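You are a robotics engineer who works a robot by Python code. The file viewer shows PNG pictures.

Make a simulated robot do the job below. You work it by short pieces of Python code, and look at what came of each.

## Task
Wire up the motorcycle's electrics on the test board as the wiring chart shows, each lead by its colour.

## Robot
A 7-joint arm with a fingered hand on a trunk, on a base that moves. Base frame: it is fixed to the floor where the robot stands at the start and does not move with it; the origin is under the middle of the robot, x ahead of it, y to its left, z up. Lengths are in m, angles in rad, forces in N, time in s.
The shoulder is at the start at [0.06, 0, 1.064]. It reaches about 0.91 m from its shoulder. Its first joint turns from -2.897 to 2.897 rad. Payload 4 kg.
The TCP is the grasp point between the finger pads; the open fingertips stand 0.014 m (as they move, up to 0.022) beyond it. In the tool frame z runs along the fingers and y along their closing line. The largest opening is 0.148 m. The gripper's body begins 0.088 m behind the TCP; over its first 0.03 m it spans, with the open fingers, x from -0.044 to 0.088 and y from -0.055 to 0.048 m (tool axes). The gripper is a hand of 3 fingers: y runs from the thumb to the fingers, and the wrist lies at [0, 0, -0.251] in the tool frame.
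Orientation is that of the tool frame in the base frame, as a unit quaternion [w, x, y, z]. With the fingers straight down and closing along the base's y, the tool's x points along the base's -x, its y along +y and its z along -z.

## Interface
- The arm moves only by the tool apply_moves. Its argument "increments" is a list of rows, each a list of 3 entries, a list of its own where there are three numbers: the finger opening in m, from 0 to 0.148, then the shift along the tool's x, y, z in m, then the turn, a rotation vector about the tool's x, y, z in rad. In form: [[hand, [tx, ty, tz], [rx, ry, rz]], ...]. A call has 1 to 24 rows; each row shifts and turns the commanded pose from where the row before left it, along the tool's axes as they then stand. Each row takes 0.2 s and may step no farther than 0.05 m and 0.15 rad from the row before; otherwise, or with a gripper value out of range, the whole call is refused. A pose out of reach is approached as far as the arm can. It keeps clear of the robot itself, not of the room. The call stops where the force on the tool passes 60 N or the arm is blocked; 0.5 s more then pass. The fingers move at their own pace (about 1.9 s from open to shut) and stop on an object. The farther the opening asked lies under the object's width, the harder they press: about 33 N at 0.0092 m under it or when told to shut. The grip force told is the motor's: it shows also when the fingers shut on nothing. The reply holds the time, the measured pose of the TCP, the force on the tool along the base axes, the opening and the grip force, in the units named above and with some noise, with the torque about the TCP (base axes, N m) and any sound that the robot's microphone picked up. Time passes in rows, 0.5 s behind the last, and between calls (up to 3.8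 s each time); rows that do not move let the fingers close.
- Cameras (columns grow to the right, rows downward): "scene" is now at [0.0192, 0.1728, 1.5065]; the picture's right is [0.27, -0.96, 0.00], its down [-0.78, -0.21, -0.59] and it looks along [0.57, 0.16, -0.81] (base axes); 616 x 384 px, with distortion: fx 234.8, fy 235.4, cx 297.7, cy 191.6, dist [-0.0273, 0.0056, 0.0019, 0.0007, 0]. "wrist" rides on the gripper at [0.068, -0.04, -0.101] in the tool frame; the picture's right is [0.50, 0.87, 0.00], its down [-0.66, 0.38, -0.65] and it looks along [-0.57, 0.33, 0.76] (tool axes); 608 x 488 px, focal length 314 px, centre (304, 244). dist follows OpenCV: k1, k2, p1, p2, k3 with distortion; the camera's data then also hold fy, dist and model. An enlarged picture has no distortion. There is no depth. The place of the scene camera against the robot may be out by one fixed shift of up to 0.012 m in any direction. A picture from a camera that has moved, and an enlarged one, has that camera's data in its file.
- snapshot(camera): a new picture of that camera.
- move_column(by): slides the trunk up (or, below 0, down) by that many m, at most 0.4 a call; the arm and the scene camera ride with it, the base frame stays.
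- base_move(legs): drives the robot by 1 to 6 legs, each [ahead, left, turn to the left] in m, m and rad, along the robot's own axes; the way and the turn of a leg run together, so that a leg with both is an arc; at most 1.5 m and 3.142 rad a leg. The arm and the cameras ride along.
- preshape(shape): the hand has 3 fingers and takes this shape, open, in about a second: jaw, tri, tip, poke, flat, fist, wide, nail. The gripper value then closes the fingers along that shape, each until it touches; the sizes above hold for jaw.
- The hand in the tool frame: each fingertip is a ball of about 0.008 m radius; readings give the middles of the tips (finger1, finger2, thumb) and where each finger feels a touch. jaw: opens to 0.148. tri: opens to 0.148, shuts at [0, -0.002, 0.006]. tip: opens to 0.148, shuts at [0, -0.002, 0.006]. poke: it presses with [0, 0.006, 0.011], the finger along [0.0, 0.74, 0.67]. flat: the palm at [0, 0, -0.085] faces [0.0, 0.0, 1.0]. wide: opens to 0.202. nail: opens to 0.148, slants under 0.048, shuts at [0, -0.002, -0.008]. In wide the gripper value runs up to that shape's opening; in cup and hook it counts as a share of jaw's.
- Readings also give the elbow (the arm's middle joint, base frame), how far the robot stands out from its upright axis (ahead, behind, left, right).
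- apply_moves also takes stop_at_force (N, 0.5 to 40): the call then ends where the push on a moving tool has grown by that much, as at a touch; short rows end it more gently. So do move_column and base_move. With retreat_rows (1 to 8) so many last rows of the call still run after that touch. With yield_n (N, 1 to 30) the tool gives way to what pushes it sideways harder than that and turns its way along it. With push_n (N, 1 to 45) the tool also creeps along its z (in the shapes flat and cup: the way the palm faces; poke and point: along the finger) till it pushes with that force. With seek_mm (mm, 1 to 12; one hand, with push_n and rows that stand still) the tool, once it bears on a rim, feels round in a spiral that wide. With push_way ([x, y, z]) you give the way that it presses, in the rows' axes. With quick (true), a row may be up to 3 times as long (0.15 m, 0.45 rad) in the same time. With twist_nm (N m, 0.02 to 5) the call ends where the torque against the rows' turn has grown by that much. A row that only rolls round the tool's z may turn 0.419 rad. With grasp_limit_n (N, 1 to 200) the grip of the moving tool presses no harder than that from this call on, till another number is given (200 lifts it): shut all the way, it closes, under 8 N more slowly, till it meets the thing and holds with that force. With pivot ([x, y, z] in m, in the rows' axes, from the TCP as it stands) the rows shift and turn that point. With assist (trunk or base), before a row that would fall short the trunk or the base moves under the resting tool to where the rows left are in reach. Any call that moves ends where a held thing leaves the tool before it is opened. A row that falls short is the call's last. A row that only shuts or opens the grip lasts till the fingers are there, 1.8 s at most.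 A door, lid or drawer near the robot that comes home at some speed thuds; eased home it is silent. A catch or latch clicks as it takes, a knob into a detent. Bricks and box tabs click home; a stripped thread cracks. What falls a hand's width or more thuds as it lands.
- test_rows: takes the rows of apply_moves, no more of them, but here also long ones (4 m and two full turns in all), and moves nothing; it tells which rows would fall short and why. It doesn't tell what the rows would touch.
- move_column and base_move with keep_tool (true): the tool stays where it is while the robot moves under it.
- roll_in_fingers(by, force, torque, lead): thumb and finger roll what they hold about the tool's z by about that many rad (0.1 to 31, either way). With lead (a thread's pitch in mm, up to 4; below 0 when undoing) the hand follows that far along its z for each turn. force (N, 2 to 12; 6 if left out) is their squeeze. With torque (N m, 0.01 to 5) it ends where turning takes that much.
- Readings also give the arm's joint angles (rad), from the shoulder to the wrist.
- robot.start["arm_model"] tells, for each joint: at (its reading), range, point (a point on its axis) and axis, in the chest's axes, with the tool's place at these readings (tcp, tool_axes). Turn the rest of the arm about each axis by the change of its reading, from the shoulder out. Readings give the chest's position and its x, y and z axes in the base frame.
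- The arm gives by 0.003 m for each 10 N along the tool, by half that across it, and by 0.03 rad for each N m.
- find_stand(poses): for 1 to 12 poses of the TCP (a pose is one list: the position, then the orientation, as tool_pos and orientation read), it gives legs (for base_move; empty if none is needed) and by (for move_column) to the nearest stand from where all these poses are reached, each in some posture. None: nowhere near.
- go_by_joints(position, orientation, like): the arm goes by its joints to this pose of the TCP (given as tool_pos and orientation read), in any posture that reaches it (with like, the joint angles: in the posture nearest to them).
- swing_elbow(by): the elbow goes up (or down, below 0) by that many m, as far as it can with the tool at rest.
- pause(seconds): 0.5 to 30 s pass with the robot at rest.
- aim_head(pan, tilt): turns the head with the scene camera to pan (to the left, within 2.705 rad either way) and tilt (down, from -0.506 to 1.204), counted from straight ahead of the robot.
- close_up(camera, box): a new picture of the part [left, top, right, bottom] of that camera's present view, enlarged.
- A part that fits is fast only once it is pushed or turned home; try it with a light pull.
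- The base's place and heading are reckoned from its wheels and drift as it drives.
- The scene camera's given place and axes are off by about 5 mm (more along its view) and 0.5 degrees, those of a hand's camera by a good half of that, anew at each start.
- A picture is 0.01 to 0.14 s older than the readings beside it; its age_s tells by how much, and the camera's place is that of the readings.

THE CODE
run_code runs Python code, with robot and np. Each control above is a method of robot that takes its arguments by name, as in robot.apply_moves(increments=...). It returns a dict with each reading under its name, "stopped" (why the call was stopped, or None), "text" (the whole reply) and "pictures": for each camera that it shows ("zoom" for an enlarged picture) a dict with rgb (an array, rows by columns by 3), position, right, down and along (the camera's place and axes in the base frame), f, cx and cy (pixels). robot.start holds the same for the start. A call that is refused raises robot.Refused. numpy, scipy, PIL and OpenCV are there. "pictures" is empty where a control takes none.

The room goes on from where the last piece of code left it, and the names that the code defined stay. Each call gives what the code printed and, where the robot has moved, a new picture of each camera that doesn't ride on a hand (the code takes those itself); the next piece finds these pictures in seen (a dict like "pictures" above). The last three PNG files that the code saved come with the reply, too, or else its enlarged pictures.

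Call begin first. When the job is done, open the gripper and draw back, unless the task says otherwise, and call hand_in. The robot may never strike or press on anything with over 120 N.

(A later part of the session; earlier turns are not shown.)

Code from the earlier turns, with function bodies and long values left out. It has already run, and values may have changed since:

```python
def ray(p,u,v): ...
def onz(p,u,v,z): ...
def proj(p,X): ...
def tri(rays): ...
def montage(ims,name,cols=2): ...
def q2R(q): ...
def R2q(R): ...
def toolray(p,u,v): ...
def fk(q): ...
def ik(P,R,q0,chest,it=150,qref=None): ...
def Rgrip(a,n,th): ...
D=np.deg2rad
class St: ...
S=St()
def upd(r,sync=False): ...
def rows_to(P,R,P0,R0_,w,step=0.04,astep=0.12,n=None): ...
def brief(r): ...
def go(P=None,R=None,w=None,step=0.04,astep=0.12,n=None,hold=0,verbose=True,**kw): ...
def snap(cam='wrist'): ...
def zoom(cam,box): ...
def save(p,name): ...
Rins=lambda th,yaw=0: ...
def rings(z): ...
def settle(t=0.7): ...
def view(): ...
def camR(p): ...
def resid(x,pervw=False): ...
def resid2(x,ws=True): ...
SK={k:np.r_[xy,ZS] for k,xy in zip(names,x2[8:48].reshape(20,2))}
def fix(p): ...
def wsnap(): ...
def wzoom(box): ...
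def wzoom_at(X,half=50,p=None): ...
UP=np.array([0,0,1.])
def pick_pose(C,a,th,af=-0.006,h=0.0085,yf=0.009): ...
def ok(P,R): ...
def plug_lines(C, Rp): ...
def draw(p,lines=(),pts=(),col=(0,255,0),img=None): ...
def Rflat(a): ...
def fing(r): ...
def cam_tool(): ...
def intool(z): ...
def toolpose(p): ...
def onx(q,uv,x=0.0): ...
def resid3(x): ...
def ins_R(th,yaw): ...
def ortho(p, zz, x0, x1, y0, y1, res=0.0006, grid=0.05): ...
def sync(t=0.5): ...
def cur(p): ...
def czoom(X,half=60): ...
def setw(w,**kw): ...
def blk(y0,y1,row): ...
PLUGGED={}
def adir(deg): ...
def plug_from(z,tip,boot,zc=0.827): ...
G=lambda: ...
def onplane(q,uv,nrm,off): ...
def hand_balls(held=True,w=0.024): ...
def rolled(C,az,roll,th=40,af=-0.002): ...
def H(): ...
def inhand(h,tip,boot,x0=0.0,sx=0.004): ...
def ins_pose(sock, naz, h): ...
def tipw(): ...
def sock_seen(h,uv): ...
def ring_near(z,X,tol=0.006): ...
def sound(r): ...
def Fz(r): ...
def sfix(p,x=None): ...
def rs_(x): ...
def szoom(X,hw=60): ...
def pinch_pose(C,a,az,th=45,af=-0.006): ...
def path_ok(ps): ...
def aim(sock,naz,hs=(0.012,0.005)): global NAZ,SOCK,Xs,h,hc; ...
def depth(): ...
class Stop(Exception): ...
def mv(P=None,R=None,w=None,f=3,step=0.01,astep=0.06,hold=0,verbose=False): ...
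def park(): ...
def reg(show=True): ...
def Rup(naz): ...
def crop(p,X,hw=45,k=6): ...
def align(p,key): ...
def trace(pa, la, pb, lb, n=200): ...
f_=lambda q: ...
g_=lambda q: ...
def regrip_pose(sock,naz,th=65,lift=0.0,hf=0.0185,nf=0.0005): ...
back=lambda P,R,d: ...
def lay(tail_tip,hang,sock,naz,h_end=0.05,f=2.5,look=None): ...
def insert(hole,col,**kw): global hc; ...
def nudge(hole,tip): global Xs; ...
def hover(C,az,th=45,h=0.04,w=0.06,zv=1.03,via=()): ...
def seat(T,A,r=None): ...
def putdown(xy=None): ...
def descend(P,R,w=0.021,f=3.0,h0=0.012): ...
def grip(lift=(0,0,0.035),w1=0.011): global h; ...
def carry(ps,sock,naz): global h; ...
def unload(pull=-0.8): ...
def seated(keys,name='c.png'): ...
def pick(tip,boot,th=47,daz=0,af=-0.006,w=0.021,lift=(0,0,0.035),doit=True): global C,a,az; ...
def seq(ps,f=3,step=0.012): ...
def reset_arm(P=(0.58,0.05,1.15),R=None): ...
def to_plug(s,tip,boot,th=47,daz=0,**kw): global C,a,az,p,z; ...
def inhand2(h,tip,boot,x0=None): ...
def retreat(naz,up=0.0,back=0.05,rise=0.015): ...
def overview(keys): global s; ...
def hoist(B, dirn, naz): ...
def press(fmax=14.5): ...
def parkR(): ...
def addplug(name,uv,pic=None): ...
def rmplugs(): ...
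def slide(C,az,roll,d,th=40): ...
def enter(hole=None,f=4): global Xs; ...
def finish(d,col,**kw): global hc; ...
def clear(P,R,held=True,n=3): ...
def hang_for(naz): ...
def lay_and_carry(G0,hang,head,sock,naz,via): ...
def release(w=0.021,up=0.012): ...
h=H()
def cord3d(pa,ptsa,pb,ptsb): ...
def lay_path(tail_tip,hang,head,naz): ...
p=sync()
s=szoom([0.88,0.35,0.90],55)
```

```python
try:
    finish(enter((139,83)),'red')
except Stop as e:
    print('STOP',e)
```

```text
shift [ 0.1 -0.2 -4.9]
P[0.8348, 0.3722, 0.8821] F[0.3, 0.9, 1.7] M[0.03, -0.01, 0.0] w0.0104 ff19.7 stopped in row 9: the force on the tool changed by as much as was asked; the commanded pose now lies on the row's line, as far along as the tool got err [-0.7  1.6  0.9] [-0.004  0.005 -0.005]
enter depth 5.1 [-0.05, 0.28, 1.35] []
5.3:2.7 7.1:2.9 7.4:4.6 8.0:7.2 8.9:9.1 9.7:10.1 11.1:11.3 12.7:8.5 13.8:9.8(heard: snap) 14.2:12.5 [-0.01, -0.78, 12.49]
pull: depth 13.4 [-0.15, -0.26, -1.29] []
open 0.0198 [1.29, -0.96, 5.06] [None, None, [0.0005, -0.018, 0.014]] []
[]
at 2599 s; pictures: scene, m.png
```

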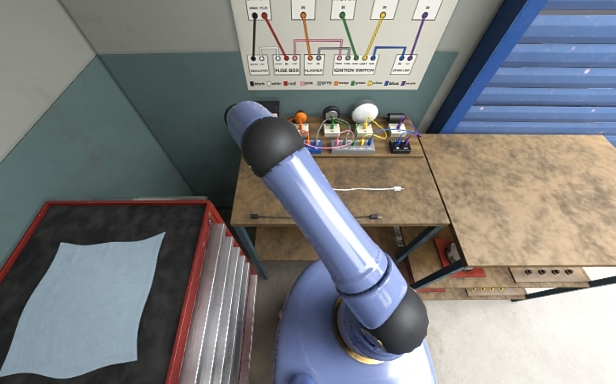

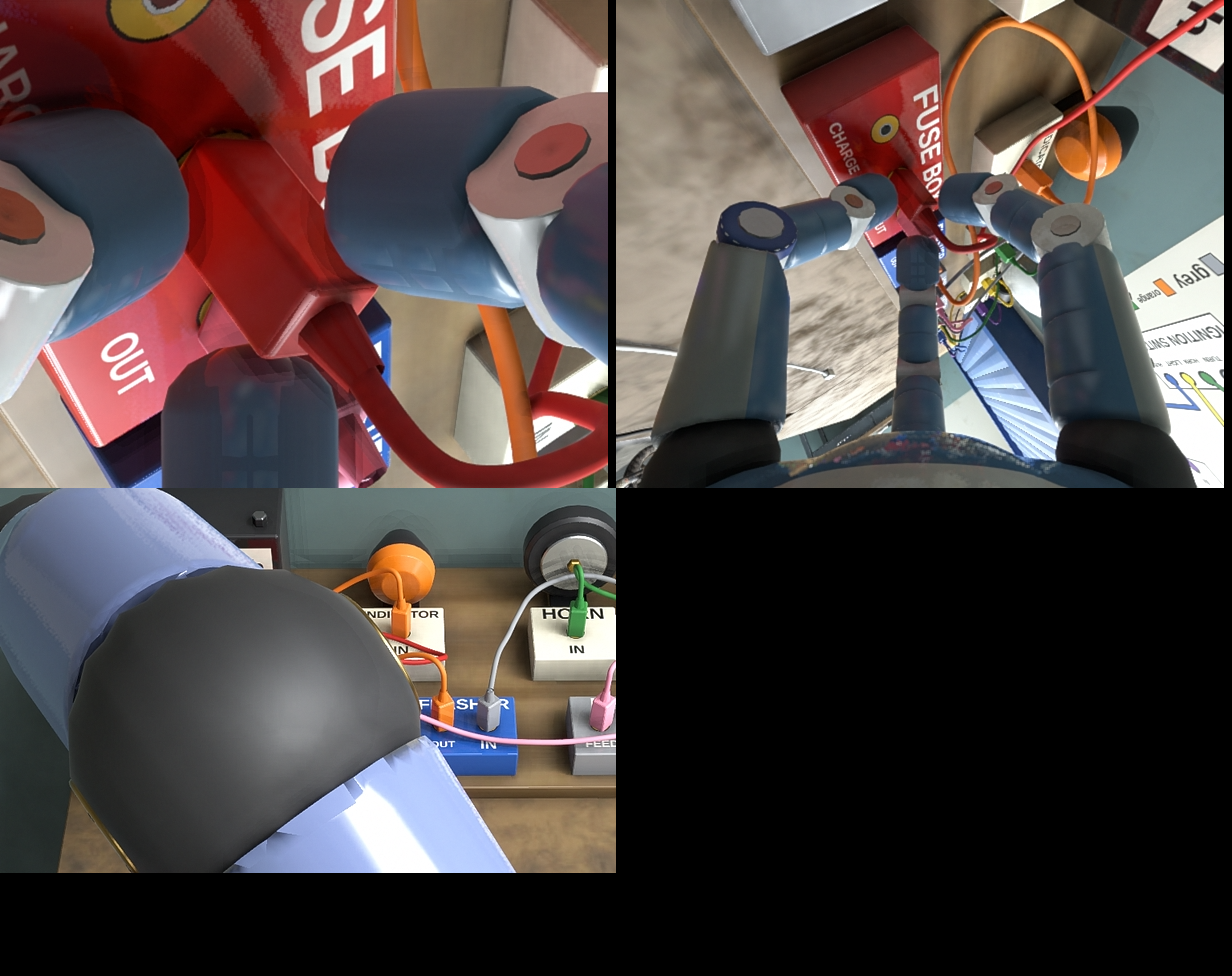

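```python
try:
    retreat(142,back=0.04,rise=0.012); mv([0.66,0.28,1.12],Rins(75,10),step=0.03,astep=0.1,f=3); overview(['plus','fin','fout','ind'])
except Stop as e: print('STOP',e)
```

```text
[0.122, 0.323, -0.913, 1.529, 0.569, 1.562, -2.025]
None [0.813, 0.202, -0.145, 1.511, 0.356, 1.553, -1.934]
at 2634 s; pictures: scene, c.png, s.png
```

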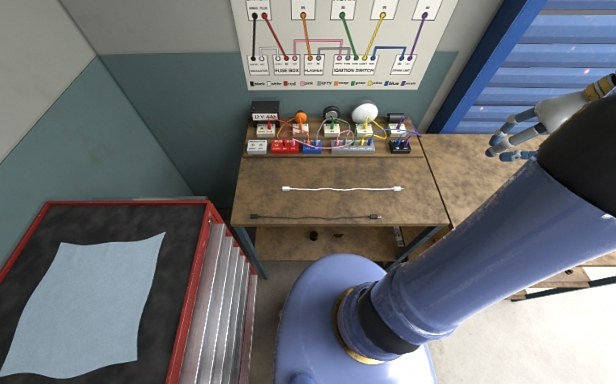

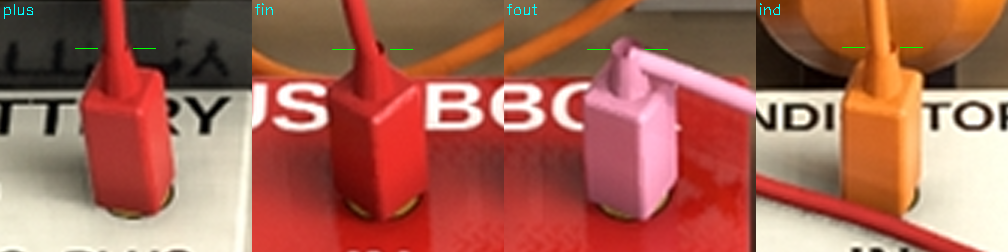

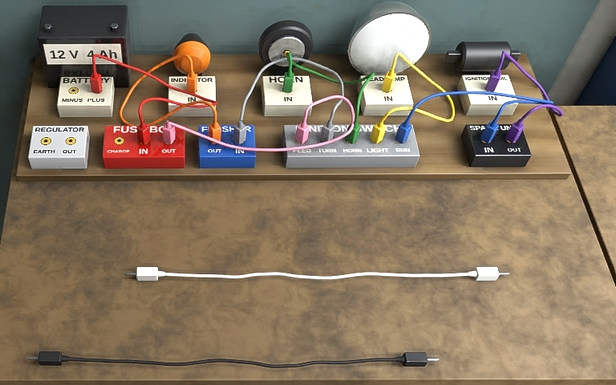

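```python
keep=dict(PLUGGED)
def chk(sock,ns):
    for n_ in ns: print(sock,n_,[c for c in clear(*ins_pose(SK[sock],n_,-0.014),n=4) if c[1]!='th0'],[c for c in clear(*ins_pose(SK[sock],n_,-0.014),0.021,n=4) if c[1]!='th0'])
chk('charge',(138,146)); PLUGGED['charge']='white'
chk('regout',(140,155,170)); PLUGGED['regout']='white'
chk('minus',(148,153,158,163)); PLUGGED['minus']='black'
chk('earth',(138,146))
PLUGGED.clear(); PLUGGED.update(keep)
try:
    mv([0.62,-0.04,1.08],Rgrip(adir(-90),UP,D(10)),step=0.03,astep=0.1,f=4)
    rmplugs(); to_plug(s,(510,274),(469,273),th=47)
except Stop as e: print('STOP',e)
```

```text
charge 138 [('plug_fin', 'f20', 11.1), ('reg', 'th1', 14.6)] [('plug_fin', 'f20', 5.7), ('reg', 'th1', 10.8)]
charge 146 [('plug_fin', 'f20', 8.8), ('reg', 'th1', 19.1)] [('plug_fin', 'f20', 3.2)]
regout 140 [('fuse', 'f20', 34.2), ('plug_charge', 'f20', 36.0)] [('fuse', 'f20', 28.0), ('plug_charge', 'f20', 30.7)]
regout 155 [('plug_charge', 'f20', 30.1), ('fuse', 'f20', 31.9)] [('plug_charge', 'f20', 24.7), ('fuse', 'f20', 26.2)]
regout 170 [('plug_charge', 'f20', 25.2), ('fuse', 'f20', 30.2)] [('plug_charge', 'f20', 19.9), ('fuse', 'f20', 25.3)]
minus 148 [('battery', 'f11', 6.5), ('plug_plus', 'f20', 8.2), ('reg', 'th1', 9.7)] [('battery', 'f10', 2.2), ('plug_plus', 'f20', 2.6), ('reg', 'th1', 8.6)]
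minus 153 [('plug_plus', 'f20', 6.9), ('reg', 'th1', 9.6), ('battery', 'f10', 10.2)] [('plug_plus', 'f20', 1.1), ('battery', 'f10', 4.7), ('reg', 'th1', 7.9)]
minus 158 [('plug_plus', 'f20', 5.5), ('reg', 'th1', 9.6), ('battery', 'f10', 12.5)] [('plug_plus', 'f20', -0.4), ('battery', 'f10', 7.3), ('reg', 'th1', 7.6)]
minus 163 [('plug_plus', 'f20', 4.2), ('reg', 'th1', 9.6), ('plug_regout', 'th2', 13.0)] [('plug_plus', 'f20', -1.8), ('reg', 'th1', 7.2), ('battery', 'f10', 10.0)]
earth 138 [('plug_regout', 'f20', 11.1), ('batb', 'f10', 58.1)] [('plug_regout', 'f20', 5.7), ('batb', 'f10', 52.1)]
earth 146 [('plug_regout', 'f20', 8.8), ('fuse', 'f20', 58.6)] [('plug_regout', 'f20', 3.2), ('fuse', 'f20', 53.5)]
plug [ 0.6633 -0.03    0.827 ] az -91.6 len 0.0462
clear [('board', 'f21', 96.1), ('ign', 'f21', 99.1), ('sp', 'f20', 110.5)] [('board', 'f21', 88.3), ('ign', 'f21', 99.1), ('sp', 'f21', 115.0)]
[0.063, 0.623, 0.086, 2.007, -1.15, 0.991, -0.618]
at 2649 s; pictures: scene, m.png
```

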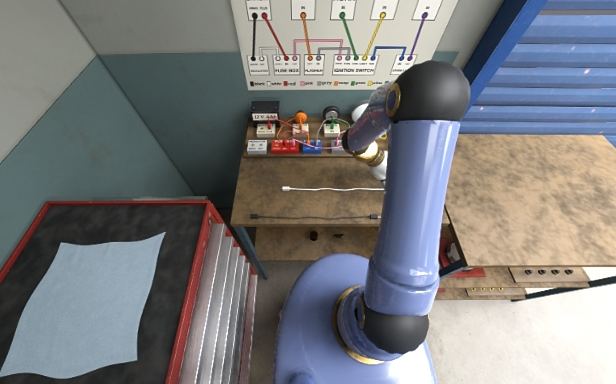

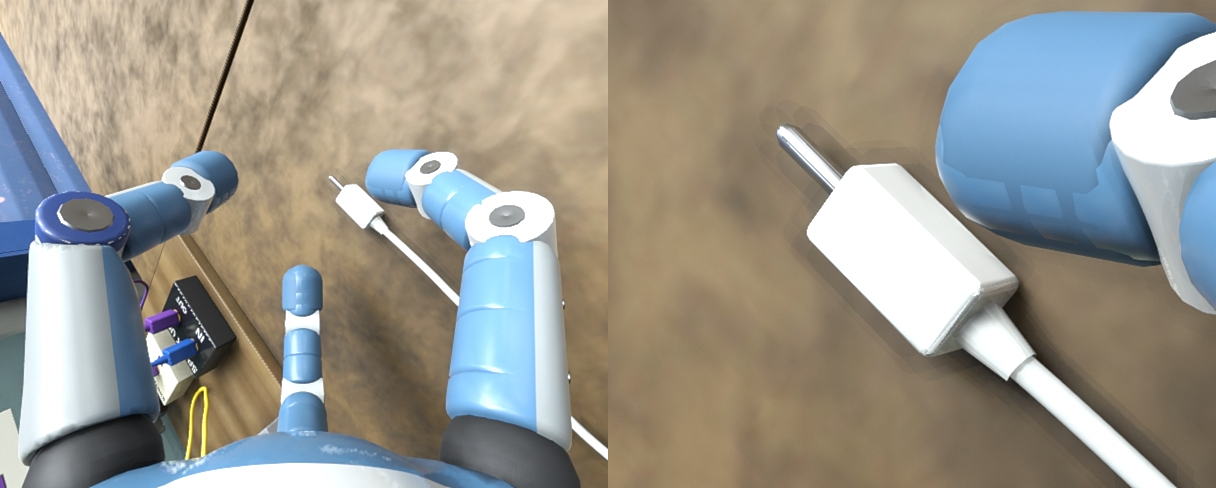

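```python
pick((783-608,129),(1022-608,368),af=-0.0065)
```

```text
plug [ 0.6645 -0.0287  0.827 ] az -89.6 len 0.0453
[('board', 'f21', 88.9), ('ign', 'f21', 99.6), ('sp', 'f21', 117.2)]
P[0.6635, -0.0242, 0.8389] F[-1.6, 0.4, 1.5] M[0.0, 0.01, 0.0] w0.0212 ff0.0 stopped in row 7: the force on the tool changed by as much as was asked; the commanded pose now lies on the row's line, as far along as the tool got err [-1.  -0.3  3.7] [0.002 0.001 0.001]
down [-0.9 -0.3 -1.4] [-0.18, -0.33, 1.97] [[0.0135, 0.0128, 0.0144], [-0.0143, 0.0133, 0.014], None]
w0.0162 ff7.5 tips[[0.0117, 0.0043, 0.0033], [-0.0113, 0.0042, 0.0041], [0.0001, -0.0088, 0.0026]] touch[[0.0065, 0.0039, 0.0039], [-0.0059, 0.0042, 0.0044], None]
w0.0153 ff20.0 tips[[0.0114, 0.0015, 0.003], [-0.0109, 0.0025, 0.0028], [-0.0002, -0.0061, 0.0008]] touch[[0.0058, 0.0017, 0.0041], [-0.0063, 0.0021, 0.0024], [0.0001, -0.0014, 0.0048]]
at 2663 s; pictures: scene, m.png
```

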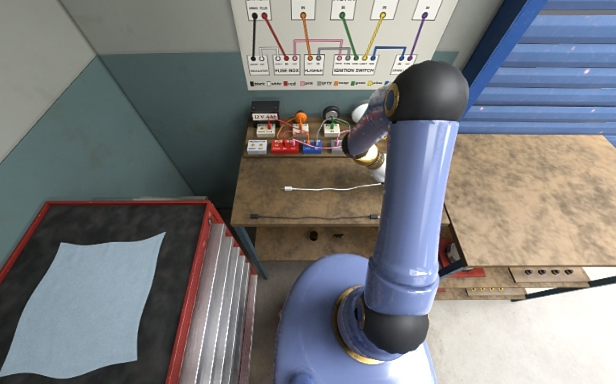

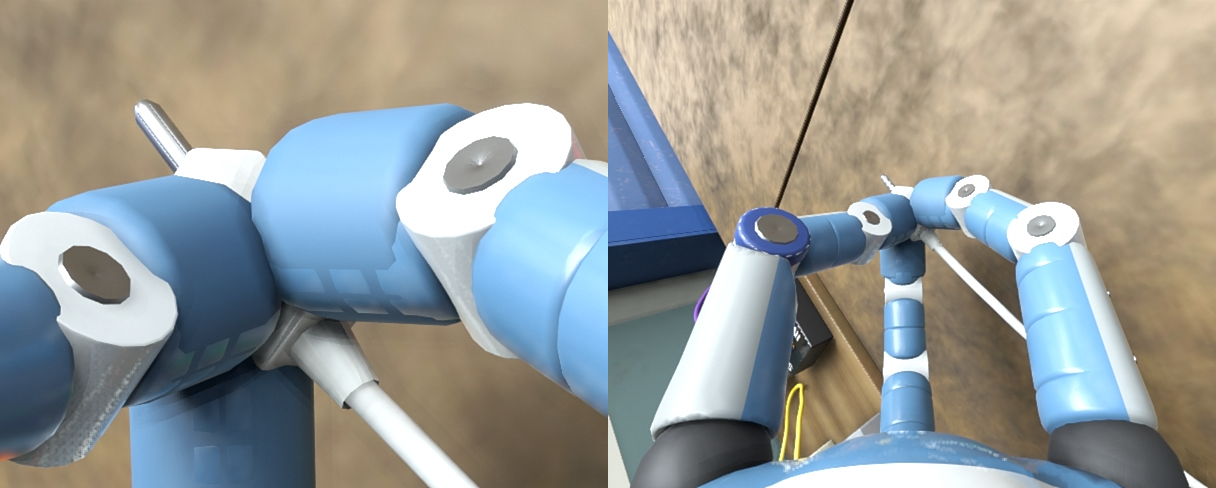

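```python
T,A=inhand2(h,(142,106),(362,394))
try:
    seq(hoist([0.661,0.356],[0,-1,0],262))
    seq([ins_pose([0.65,0.29,1.19],205,0),ins_pose([0.64,0.26,1.19],140,0)],step=0.02)
except Stop as e: print('STOP',e)
robot.pause(seconds=2); p=sync(); s=szoom(tipw()+[0,0,-0.22],80); print(S.r['joint angles'],S.r['elbow'])
save(s,'m.png')
```

```text
tip [-0.0002 -0.0145  0.0313] axis [-0.008  -0.6122  0.7907] len 0.0456 theta 52.3 skew -0.5 finger behind front 0.0187
f1 behind front 19.1  n 3.9 | f2 behind front 18.9  n 4.5 | th behind front 15.3  n 12.4 | 
[0.812, -0.307, 1.183, 1.686, -0.307, 1.265, 1.162] [0.2169, 0.2389, 1.3883]
at 2700 s; pictures: scene, m.png
```

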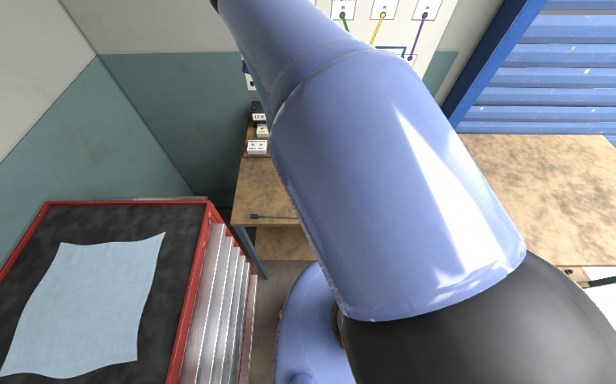

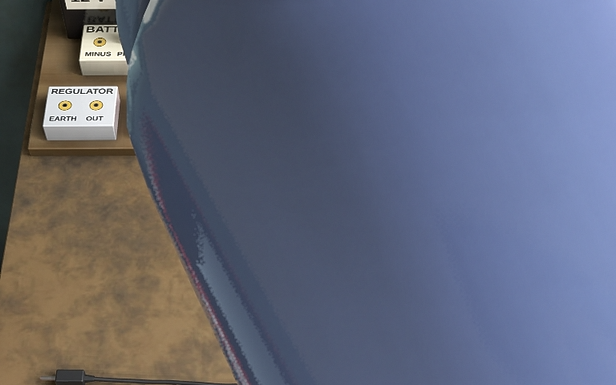

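```python
hang=np.array([0.024,-0.013,-0.306])
lay_and_carry([0.675,0.245],hang,58,'charge',140,[-0.05,0.0])
```

```text
clear [('plug_fin', 'f20', 8.0), ('fuse', 'th0', 8.6), ('reg', 'th1', 15.6)]
[2.054, -1.072, 2.234, 1.206, 0.166, 0.897, 1.248]
at 2725 s; pictures: scene, m.png
```

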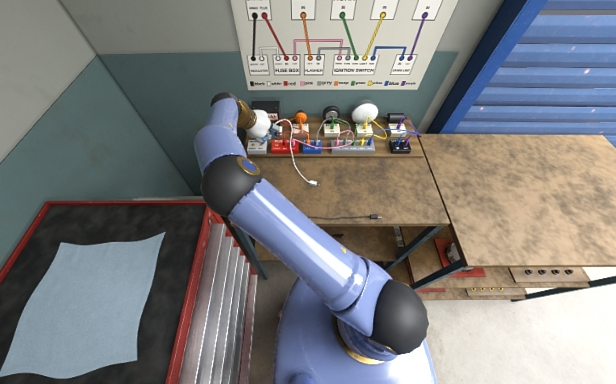

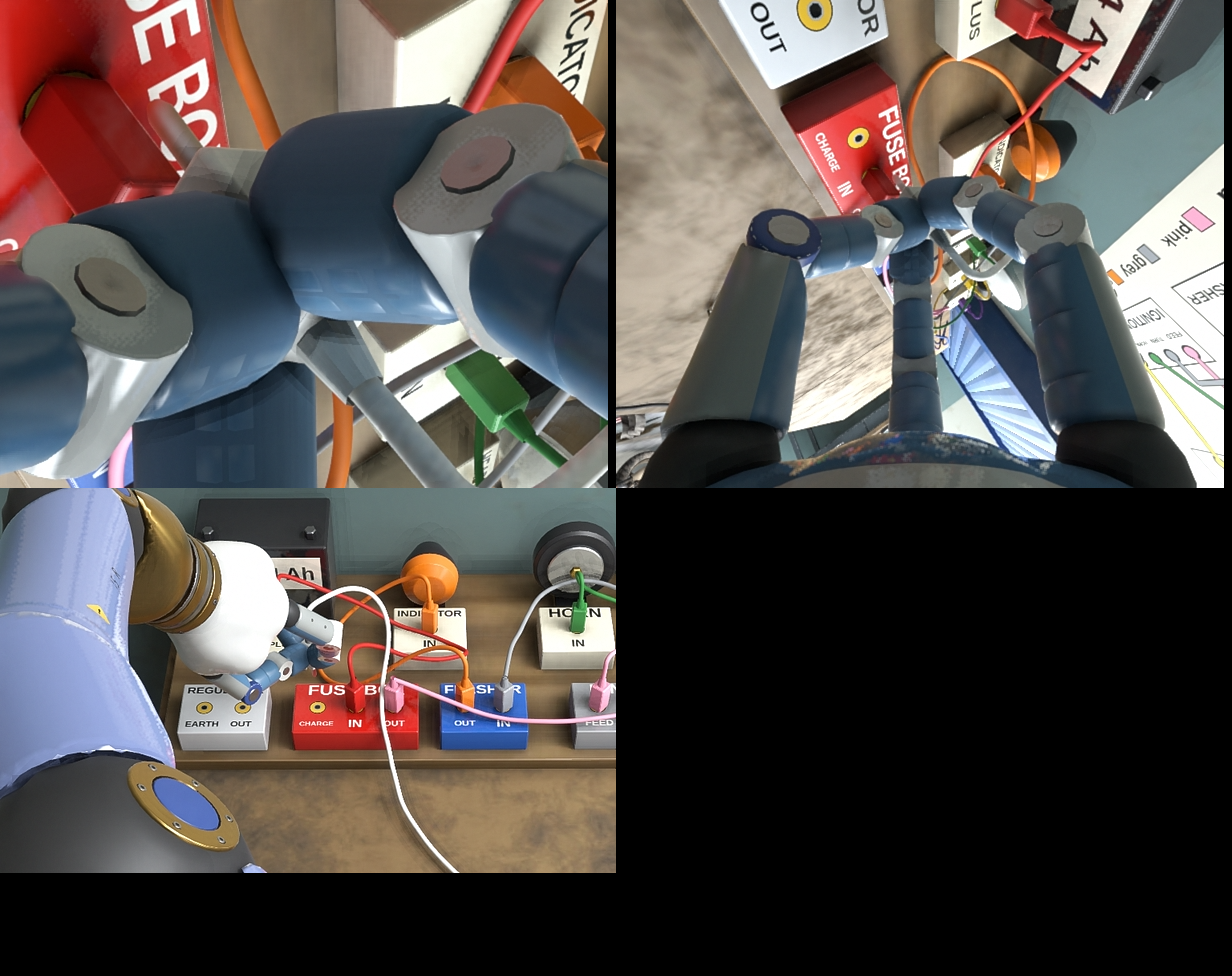

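```python
T,A=inhand2(h,(159,105),(365,390))
aim('charge',138)
```

```text
tip [-0.0003 -0.0123  0.0337] axis [-0.0039 -0.5797  0.8148] len 0.0456 theta 54.6 skew -0.2 finger behind front 0.0195
f1 behind front 19.8  n 6.4 | f2 behind front 19.7  n 5.3 | th behind front 20.3  n 13.1 | 
h 0.012 ring [-1.5 -1.1  0. ] tip-ring [ 1.   0.7 10.9]
h 0.005 ring [-0.1 -1.   0. ] tip-ring [-0.6  0.4  4.9]
tip-ring [ 1.1 -0.   6.1] [ 0.0041 -0.001  -1.    ]
at 2730 s; pictures: scene, m.png
```

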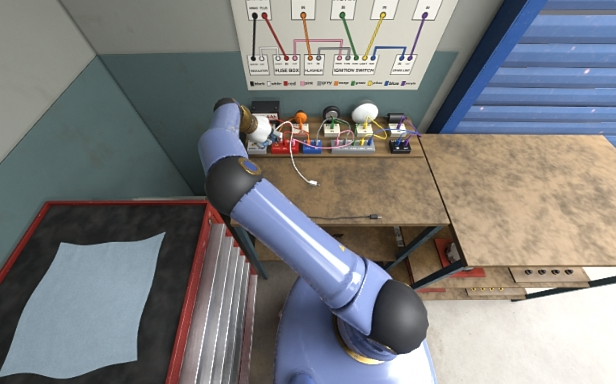

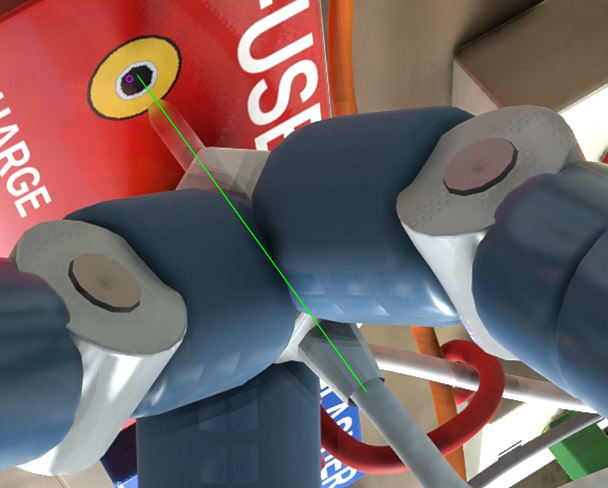

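```python
try:
    finish(enter((136,79)),'white')
except Stop as e:
    print('STOP',e)
```

```text
shift [-0.4  0.1 -5.4]
enter depth 5.6 [-0.16, 0.41, 3.65] []
7.4:2.7 8.1:2.6 9.3:5.1 10.4:6.2 9.4:7.8 10.5:11.1 10.9:11.4 14.6:8.9(heard: snap) 16.8:9.1 17.1:11.5 [0.21, 1.03, 11.5]
pull: depth 14.5 [-0.01, -0.04, -0.83] []
open 0.0199 [-0.57, 0.76, 0.09] [[0.0054, 0.0049, 0.0042], [-0.006, 0.0055, 0.0029], None] []
[]
at 2754 s; pictures: scene, m.png
```

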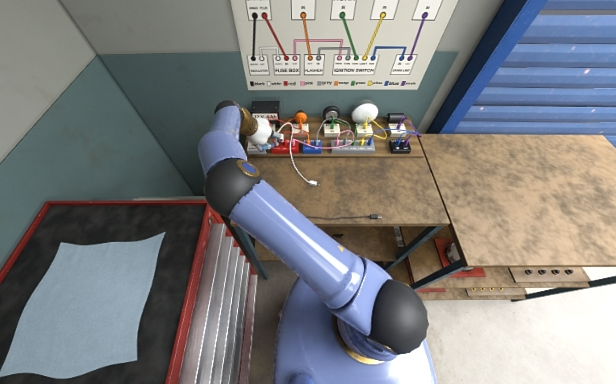

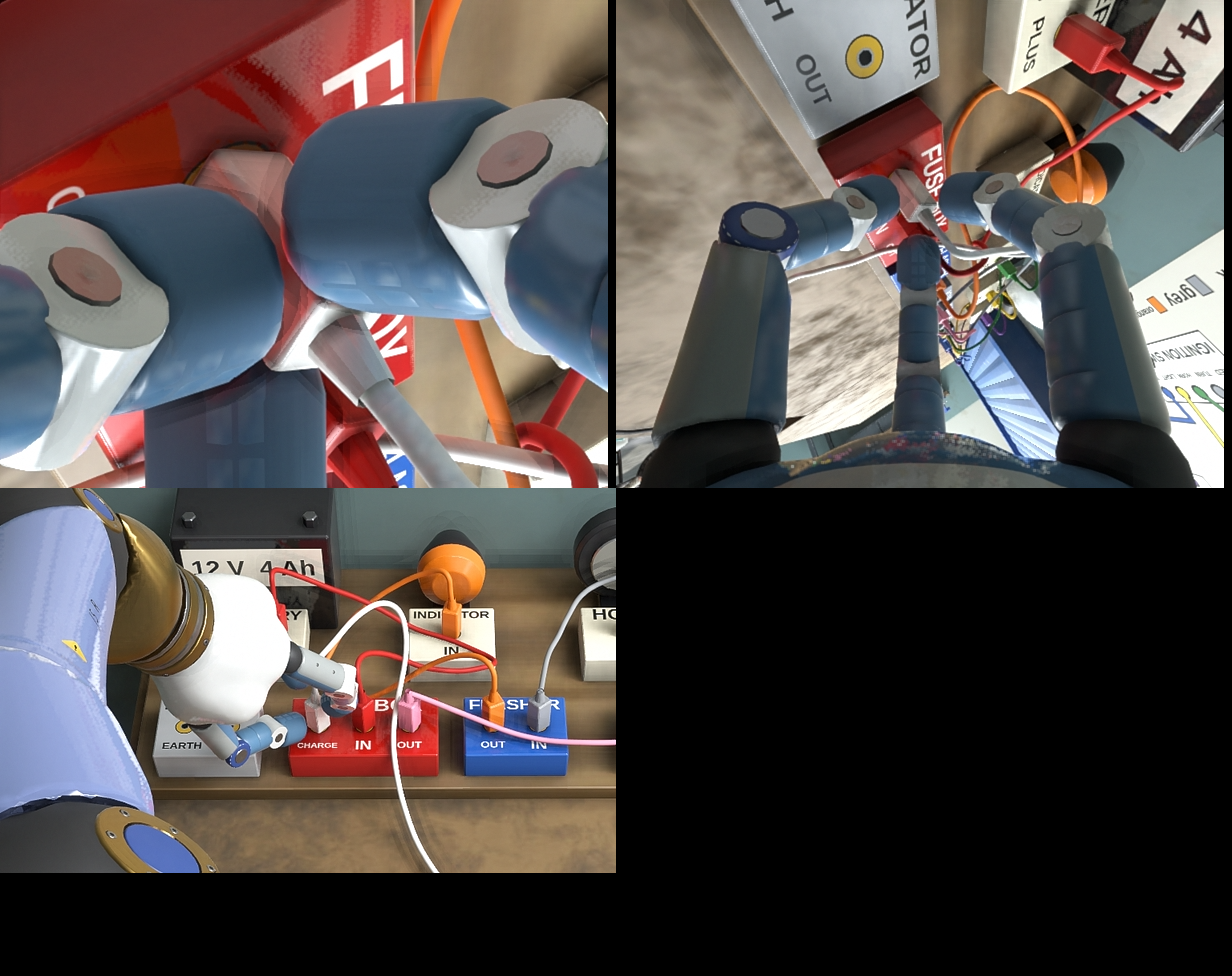

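```python
try:
    retreat(142,back=0.04,rise=0.012)
    mv([0.66,0.30,1.15],Rins(75,10),step=0.03,astep=0.1,f=3); mv([0.64,0.12,1.15],Rins(75,10),step=0.03,astep=0.1,f=3); reset_arm((0.56,-0.12,1.14),Rins(70,55))
    seated(['charge','fin','fout','plus']); s=szoom([0.78,0.33,0.86],55); save(s,'s.png')
except Stop as e: print('STOP',e)
```

```text
None [0.866, 0.197, -0.08, 1.517, 0.344, 1.543, -1.925]
at 2783 s; pictures: scene, c.png, s.png
```

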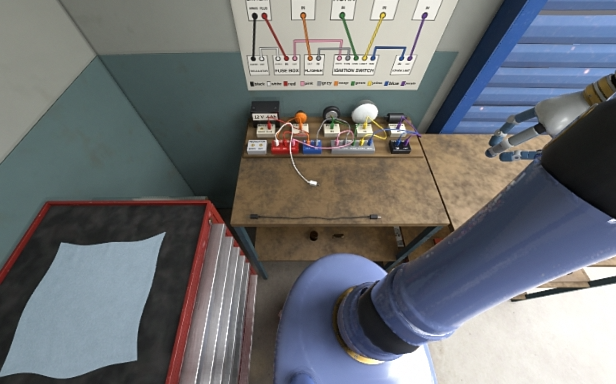

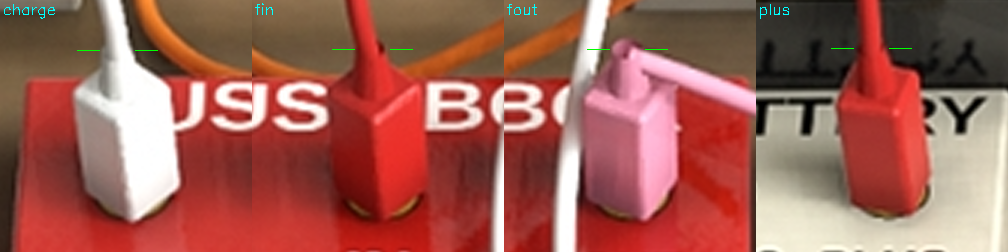

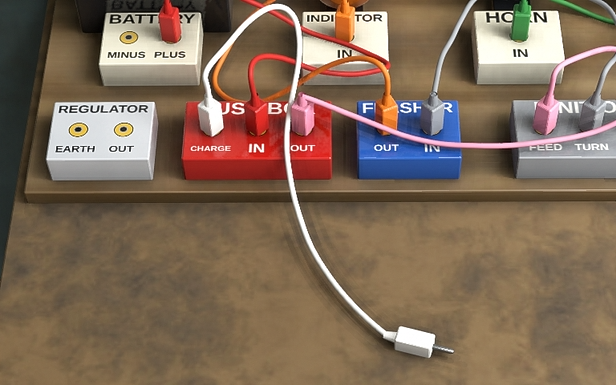

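```python
try:
    mv([0.62,0.12,1.10],Rgrip(adir(-105),UP,D(10)),step=0.03,astep=0.1,f=4)
    to_plug(s,(453,352),(386,336),th=46,w=0.05)
except Stop as e: print('STOP',e)
```

```text
plug [0.6842 0.2609 0.827 ] az -106.2 len 0.0437
clear [('fl', 'f21', 69.7), ('fuse', 'f21', 71.2), ('board', 'f21', 72.1)] [('board', 'f21', 57.1), ('fl', 'f21', 65.9), ('fuse', 'f22', 66.7)]
[-0.328, 0.953, 0.333, 1.347, -0.723, 1.623, -0.408]
at 2808 s; pictures: scene, m.png
```

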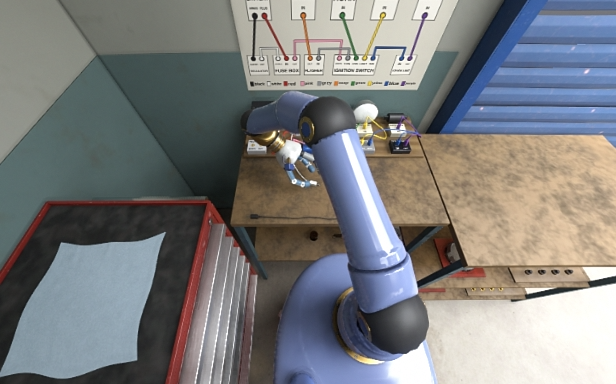

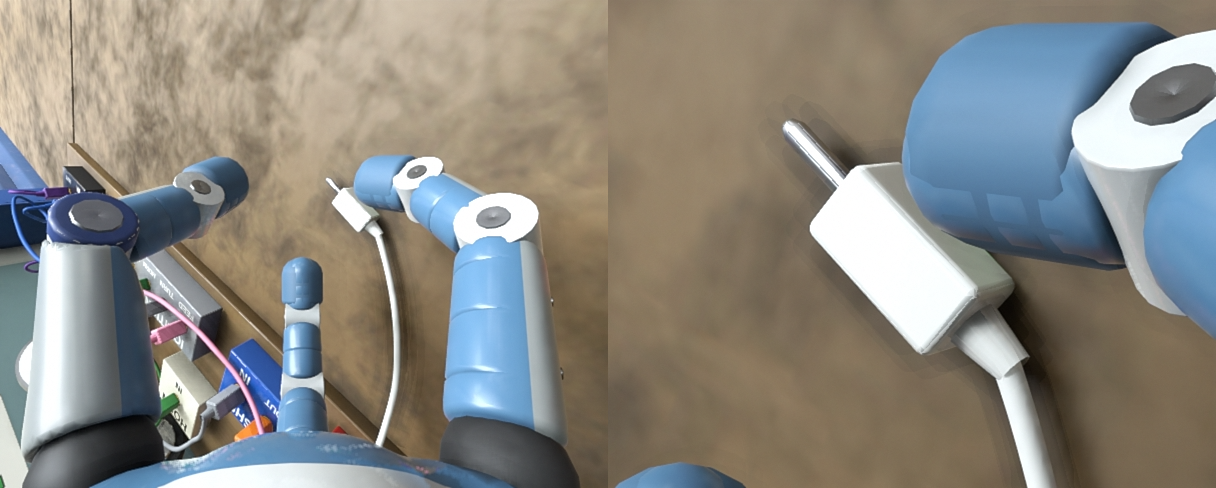

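```python
pick((790-608,126),(1014-608,368),th=46,af=-0.0065,lift=(-0.003,-0.003,0.035))
```

```text
plug [0.6858 0.2619 0.827 ] az -106.7 len 0.0444
[('board', 'f21', 55.3), ('fl', 'f21', 64.1), ('fuse', 'f22', 64.6)]
P[0.6859, 0.2658, 0.8401] F[0.3, -0.7, 0.1] M[0.0, -0.01, 0.01] w0.0206 ff0.0 stopped in row 6: the force on the tool changed by as much as was asked; the commanded pose now lies on the row's line, as far along as the tool got err [-1.2 -0.4  5. ] [-0.     0.001  0.001]
down [-1.   0.1 -0.6] [0.33, -0.01, 0.39] [[0.0118, 0.013, 0.0151], None, None]
w0.0132 ff8.5 tips[[0.0117, 0.0044, 0.0047], [-0.0122, 0.0037, 0.0036], [-0.0001, -0.007, 0.0019]] touch[[0.0059, 0.004, 0.0037], [-0.0058, 0.0032, 0.0034], [-0.0009, -0.0018, 0.0068]]
w0.0127 ff19.8 tips[[0.0107, 0.0032, 0.004], [-0.0112, 0.0033, 0.0042], [-0.0001, -0.0041, 0.0018]] touch[[0.006, 0.0037, 0.0029], [-0.0063, 0.0029, 0.0042], [-0.0001, -0.0001, 0.0046]]
at 2821 s; pictures: scene, m.png
```

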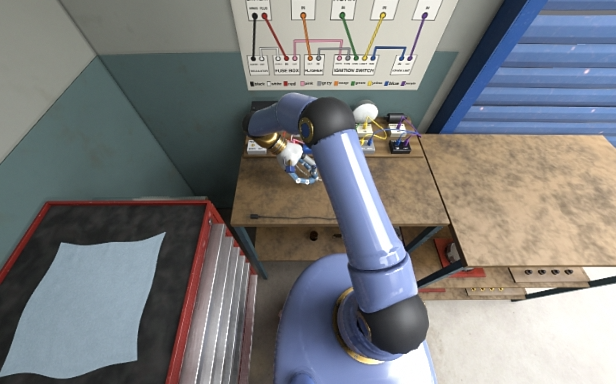

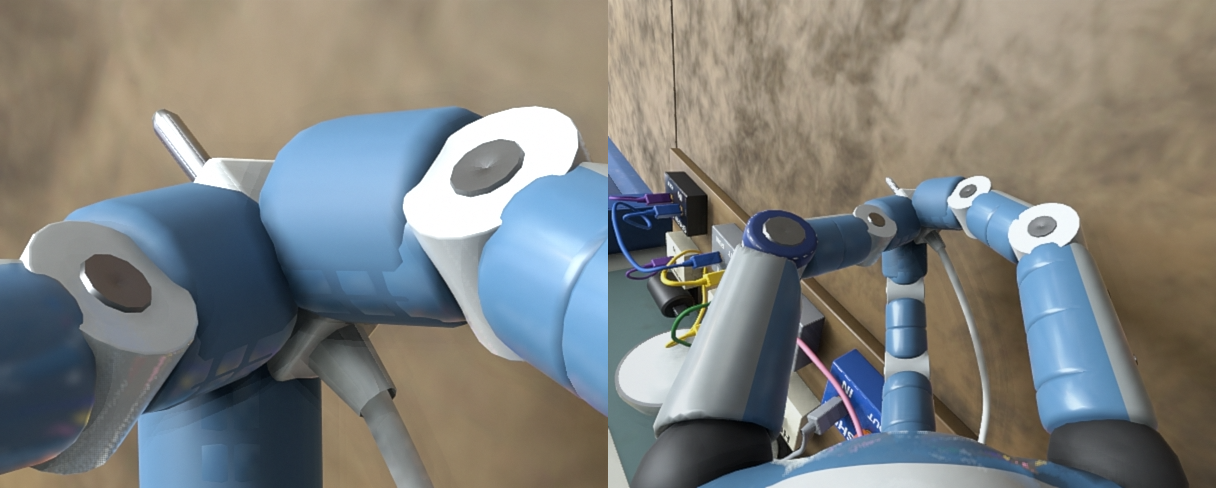

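```python
T,A=inhand2(h,(161,116),(377,401))
try:
    seq([(S.P+[-0.005,-0.01,0.04],S.R),ins_pose([0.68,0.26,0.95],235,0),ins_pose([0.70,0.29,0.96],180,0),ins_pose([0.74,0.35,0.96],140,0),ins_pose([0.80,0.44,0.94],138,0)])
    carry([],'regout',138)
except Stop as e: print('STOP',e)
```

```text
tip [-0.0006 -0.0118  0.032 ] axis [-0.0144 -0.596   0.8029] len 0.0456 theta 53.4 skew -0.8 finger behind front 0.0177
f1 behind front 17.6  n 4.8 | f2 behind front 17.1  n 5.0 | th behind front 14.8  n 12.2 | 
clear [('reg', 'th0', 7.7), ('board', 'th0', 28.6), ('fuse', 'f20', 33.4)]
[-0.585, 1.051, 0.295, 0.89, -0.934, 1.3, 1.806]
at 2846 s; pictures: scene, m.png
```

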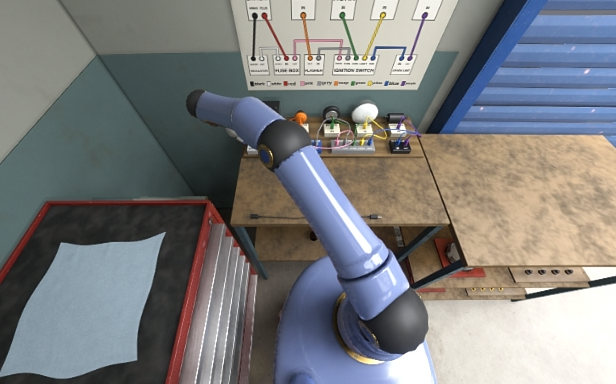

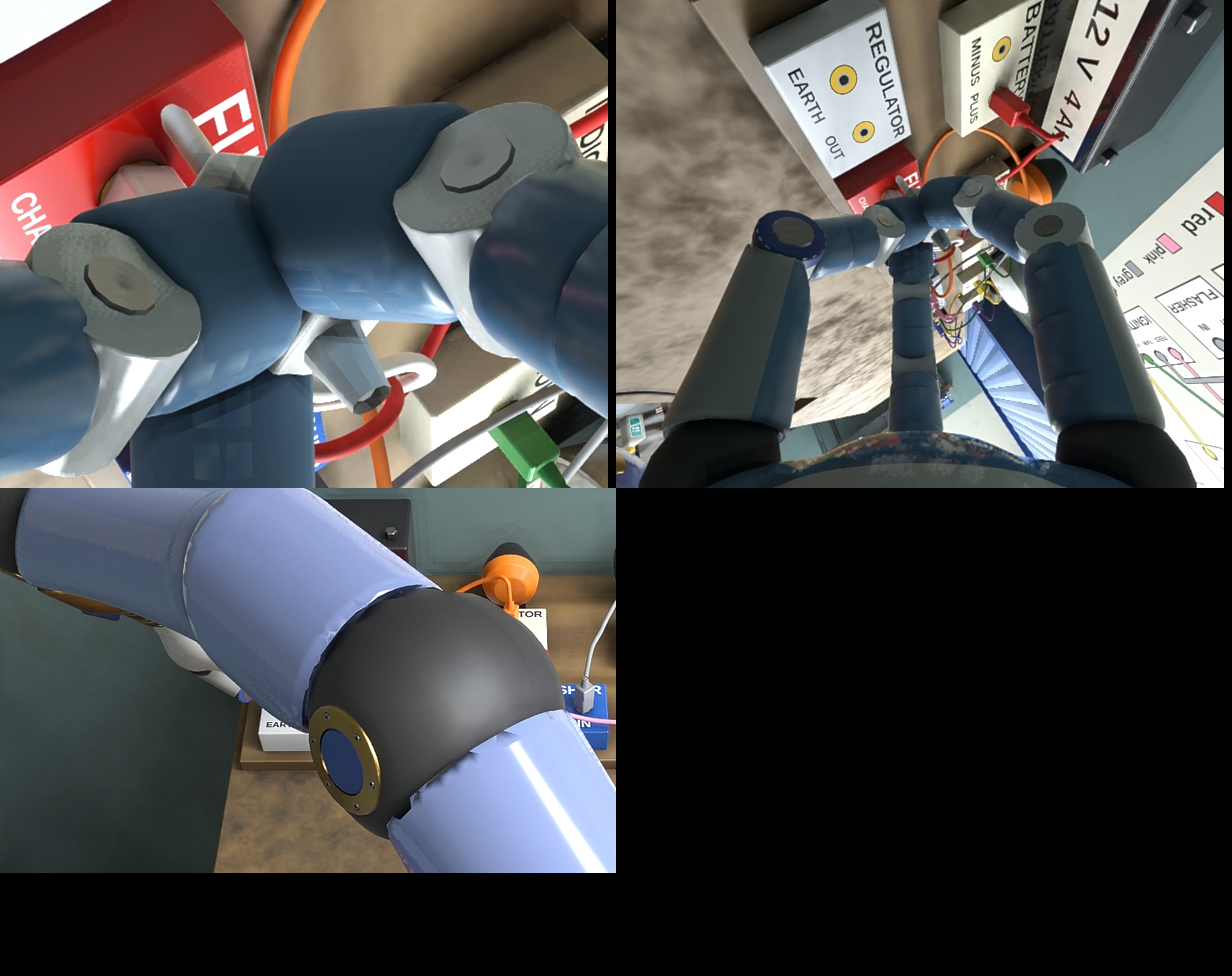

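```python
T,A=inhand2(h,(169,109),(371,400))
aim('regout',138)
```

```text
tip [ 0.0003 -0.0112  0.0327] axis [ 0.0079 -0.5686  0.8226] len 0.0456 theta 55.3 skew 0.5 finger behind front 0.0181
f1 behind front 17.2  n 6.3 | f2 behind front 18.4  n 5.5 | th behind front 16.7  n 12.0 | 
h 0.012 ring [ 1.  -1.7  0. ] tip-ring [ 0.6  3.4 12.6]
h 0.005 ring [ 0.2 -1.   0. ] tip-ring [ 1.2 -1.1  4.2]
tip-ring [-0.7  0.3  4.7] [-0.0009  0.0028 -1.    ]
at 2850 s; pictures: scene, m.png
```

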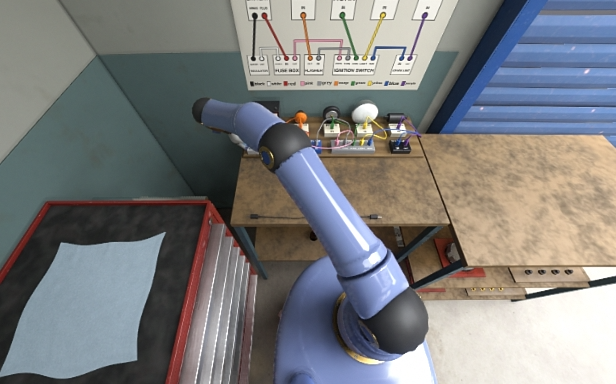

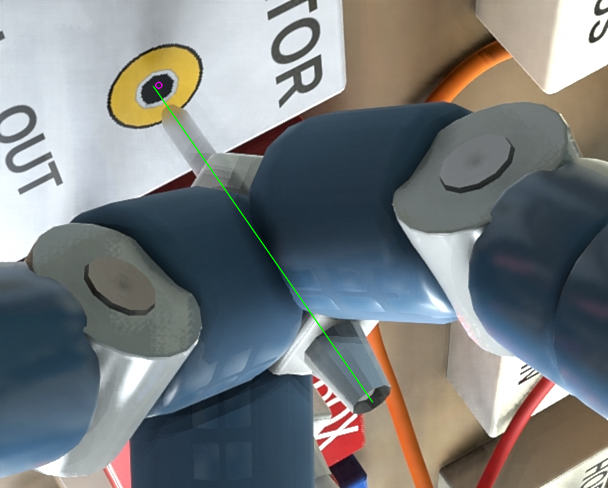

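```python
try:
    finish(enter((156,89)),'white')
except Stop as e:
    print('STOP',e)
```

```text
shift [ 0.3 -1.1 -4.9]
enter depth 4.0 [-0.26, 0.31, 3.38] []
6.1:2.8 7.3:3.8 7.8:5.4 7.8:7.5 9.3:9.6 9.8:10.7 12.9:9.5(heard: snap) 14.1:9.7 14.2:11.0 [0.79, 0.12, 11.04]
pull: depth 12.9 [0.7, 0.48, -2.97] []
open 0.0208 [1.41, 0.3, 4.6] [None, None, [0.0034, -0.0184, 0.0154]] []
[]
at 2874 s; pictures: scene, m.png
```

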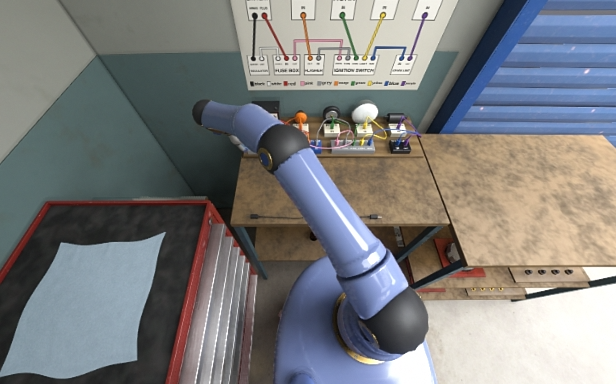

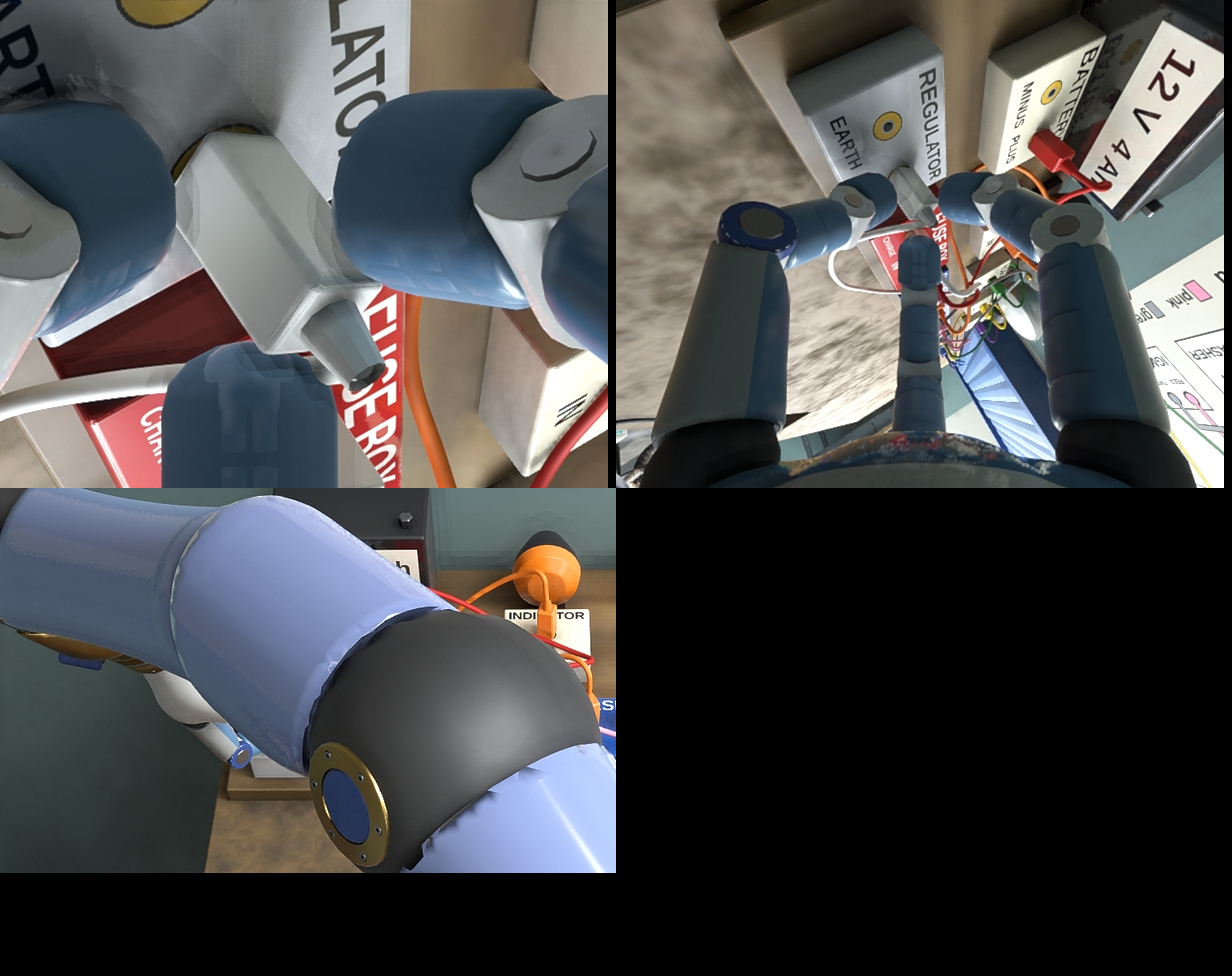

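```python
try:
    retreat(140,back=0.03,rise=0.022); mv([0.66,0.32,1.12],Rins(75,10),step=0.03,astep=0.1,f=3); overview(['regout','charge','fin','plus'])
except Stop as e: print('STOP',e)
```

```text
[0.756, 0.232, -0.103, 1.538, 0.365, 1.466, -1.861]
at 2909 s; pictures: scene, c.png, s.png
```

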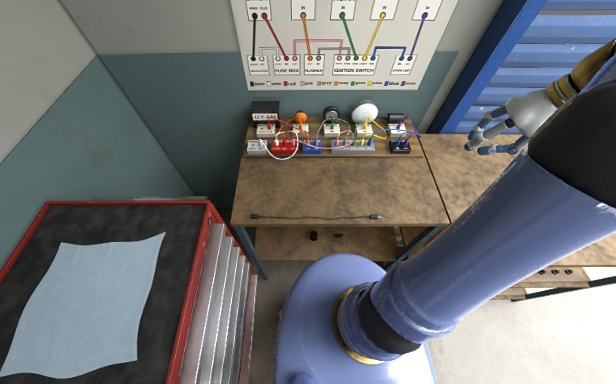

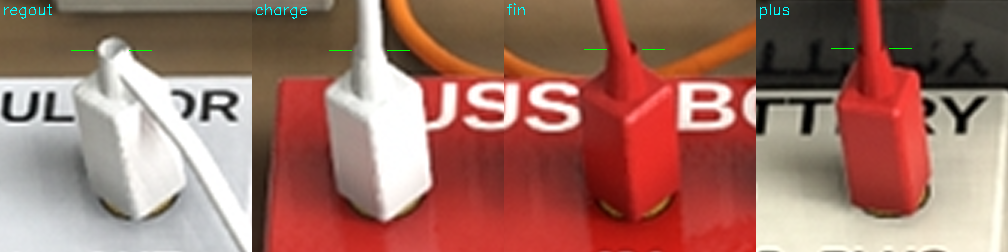

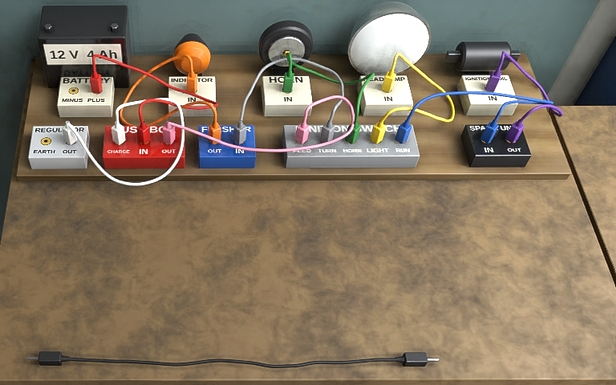

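```python
try:
    mv([0.58,0.02,1.08],Rgrip(adir(-90),UP,D(10)),step=0.03,astep=0.1,f=4)
    to_plug(s,(439,359),(398,358),th=47)
except Stop as e: print('STOP',e)
```

```text
plug [0.5556 0.0687 0.827 ] az -91.4 len 0.0430
clear [('board', 'f21', 196.9), ('ign', 'f21', 204.3), ('plug_ihorn', 'f21', 220.2)] [('board', 'f21', 195.4), ('ign', 'f21', 206.7), ('plug_ihorn', 'f21', 225.0)]
[0.066, 0.511, 0.429, 2.34, -1.107, 1.138, -0.26]
at 2925 s; pictures: scene, m.png
```

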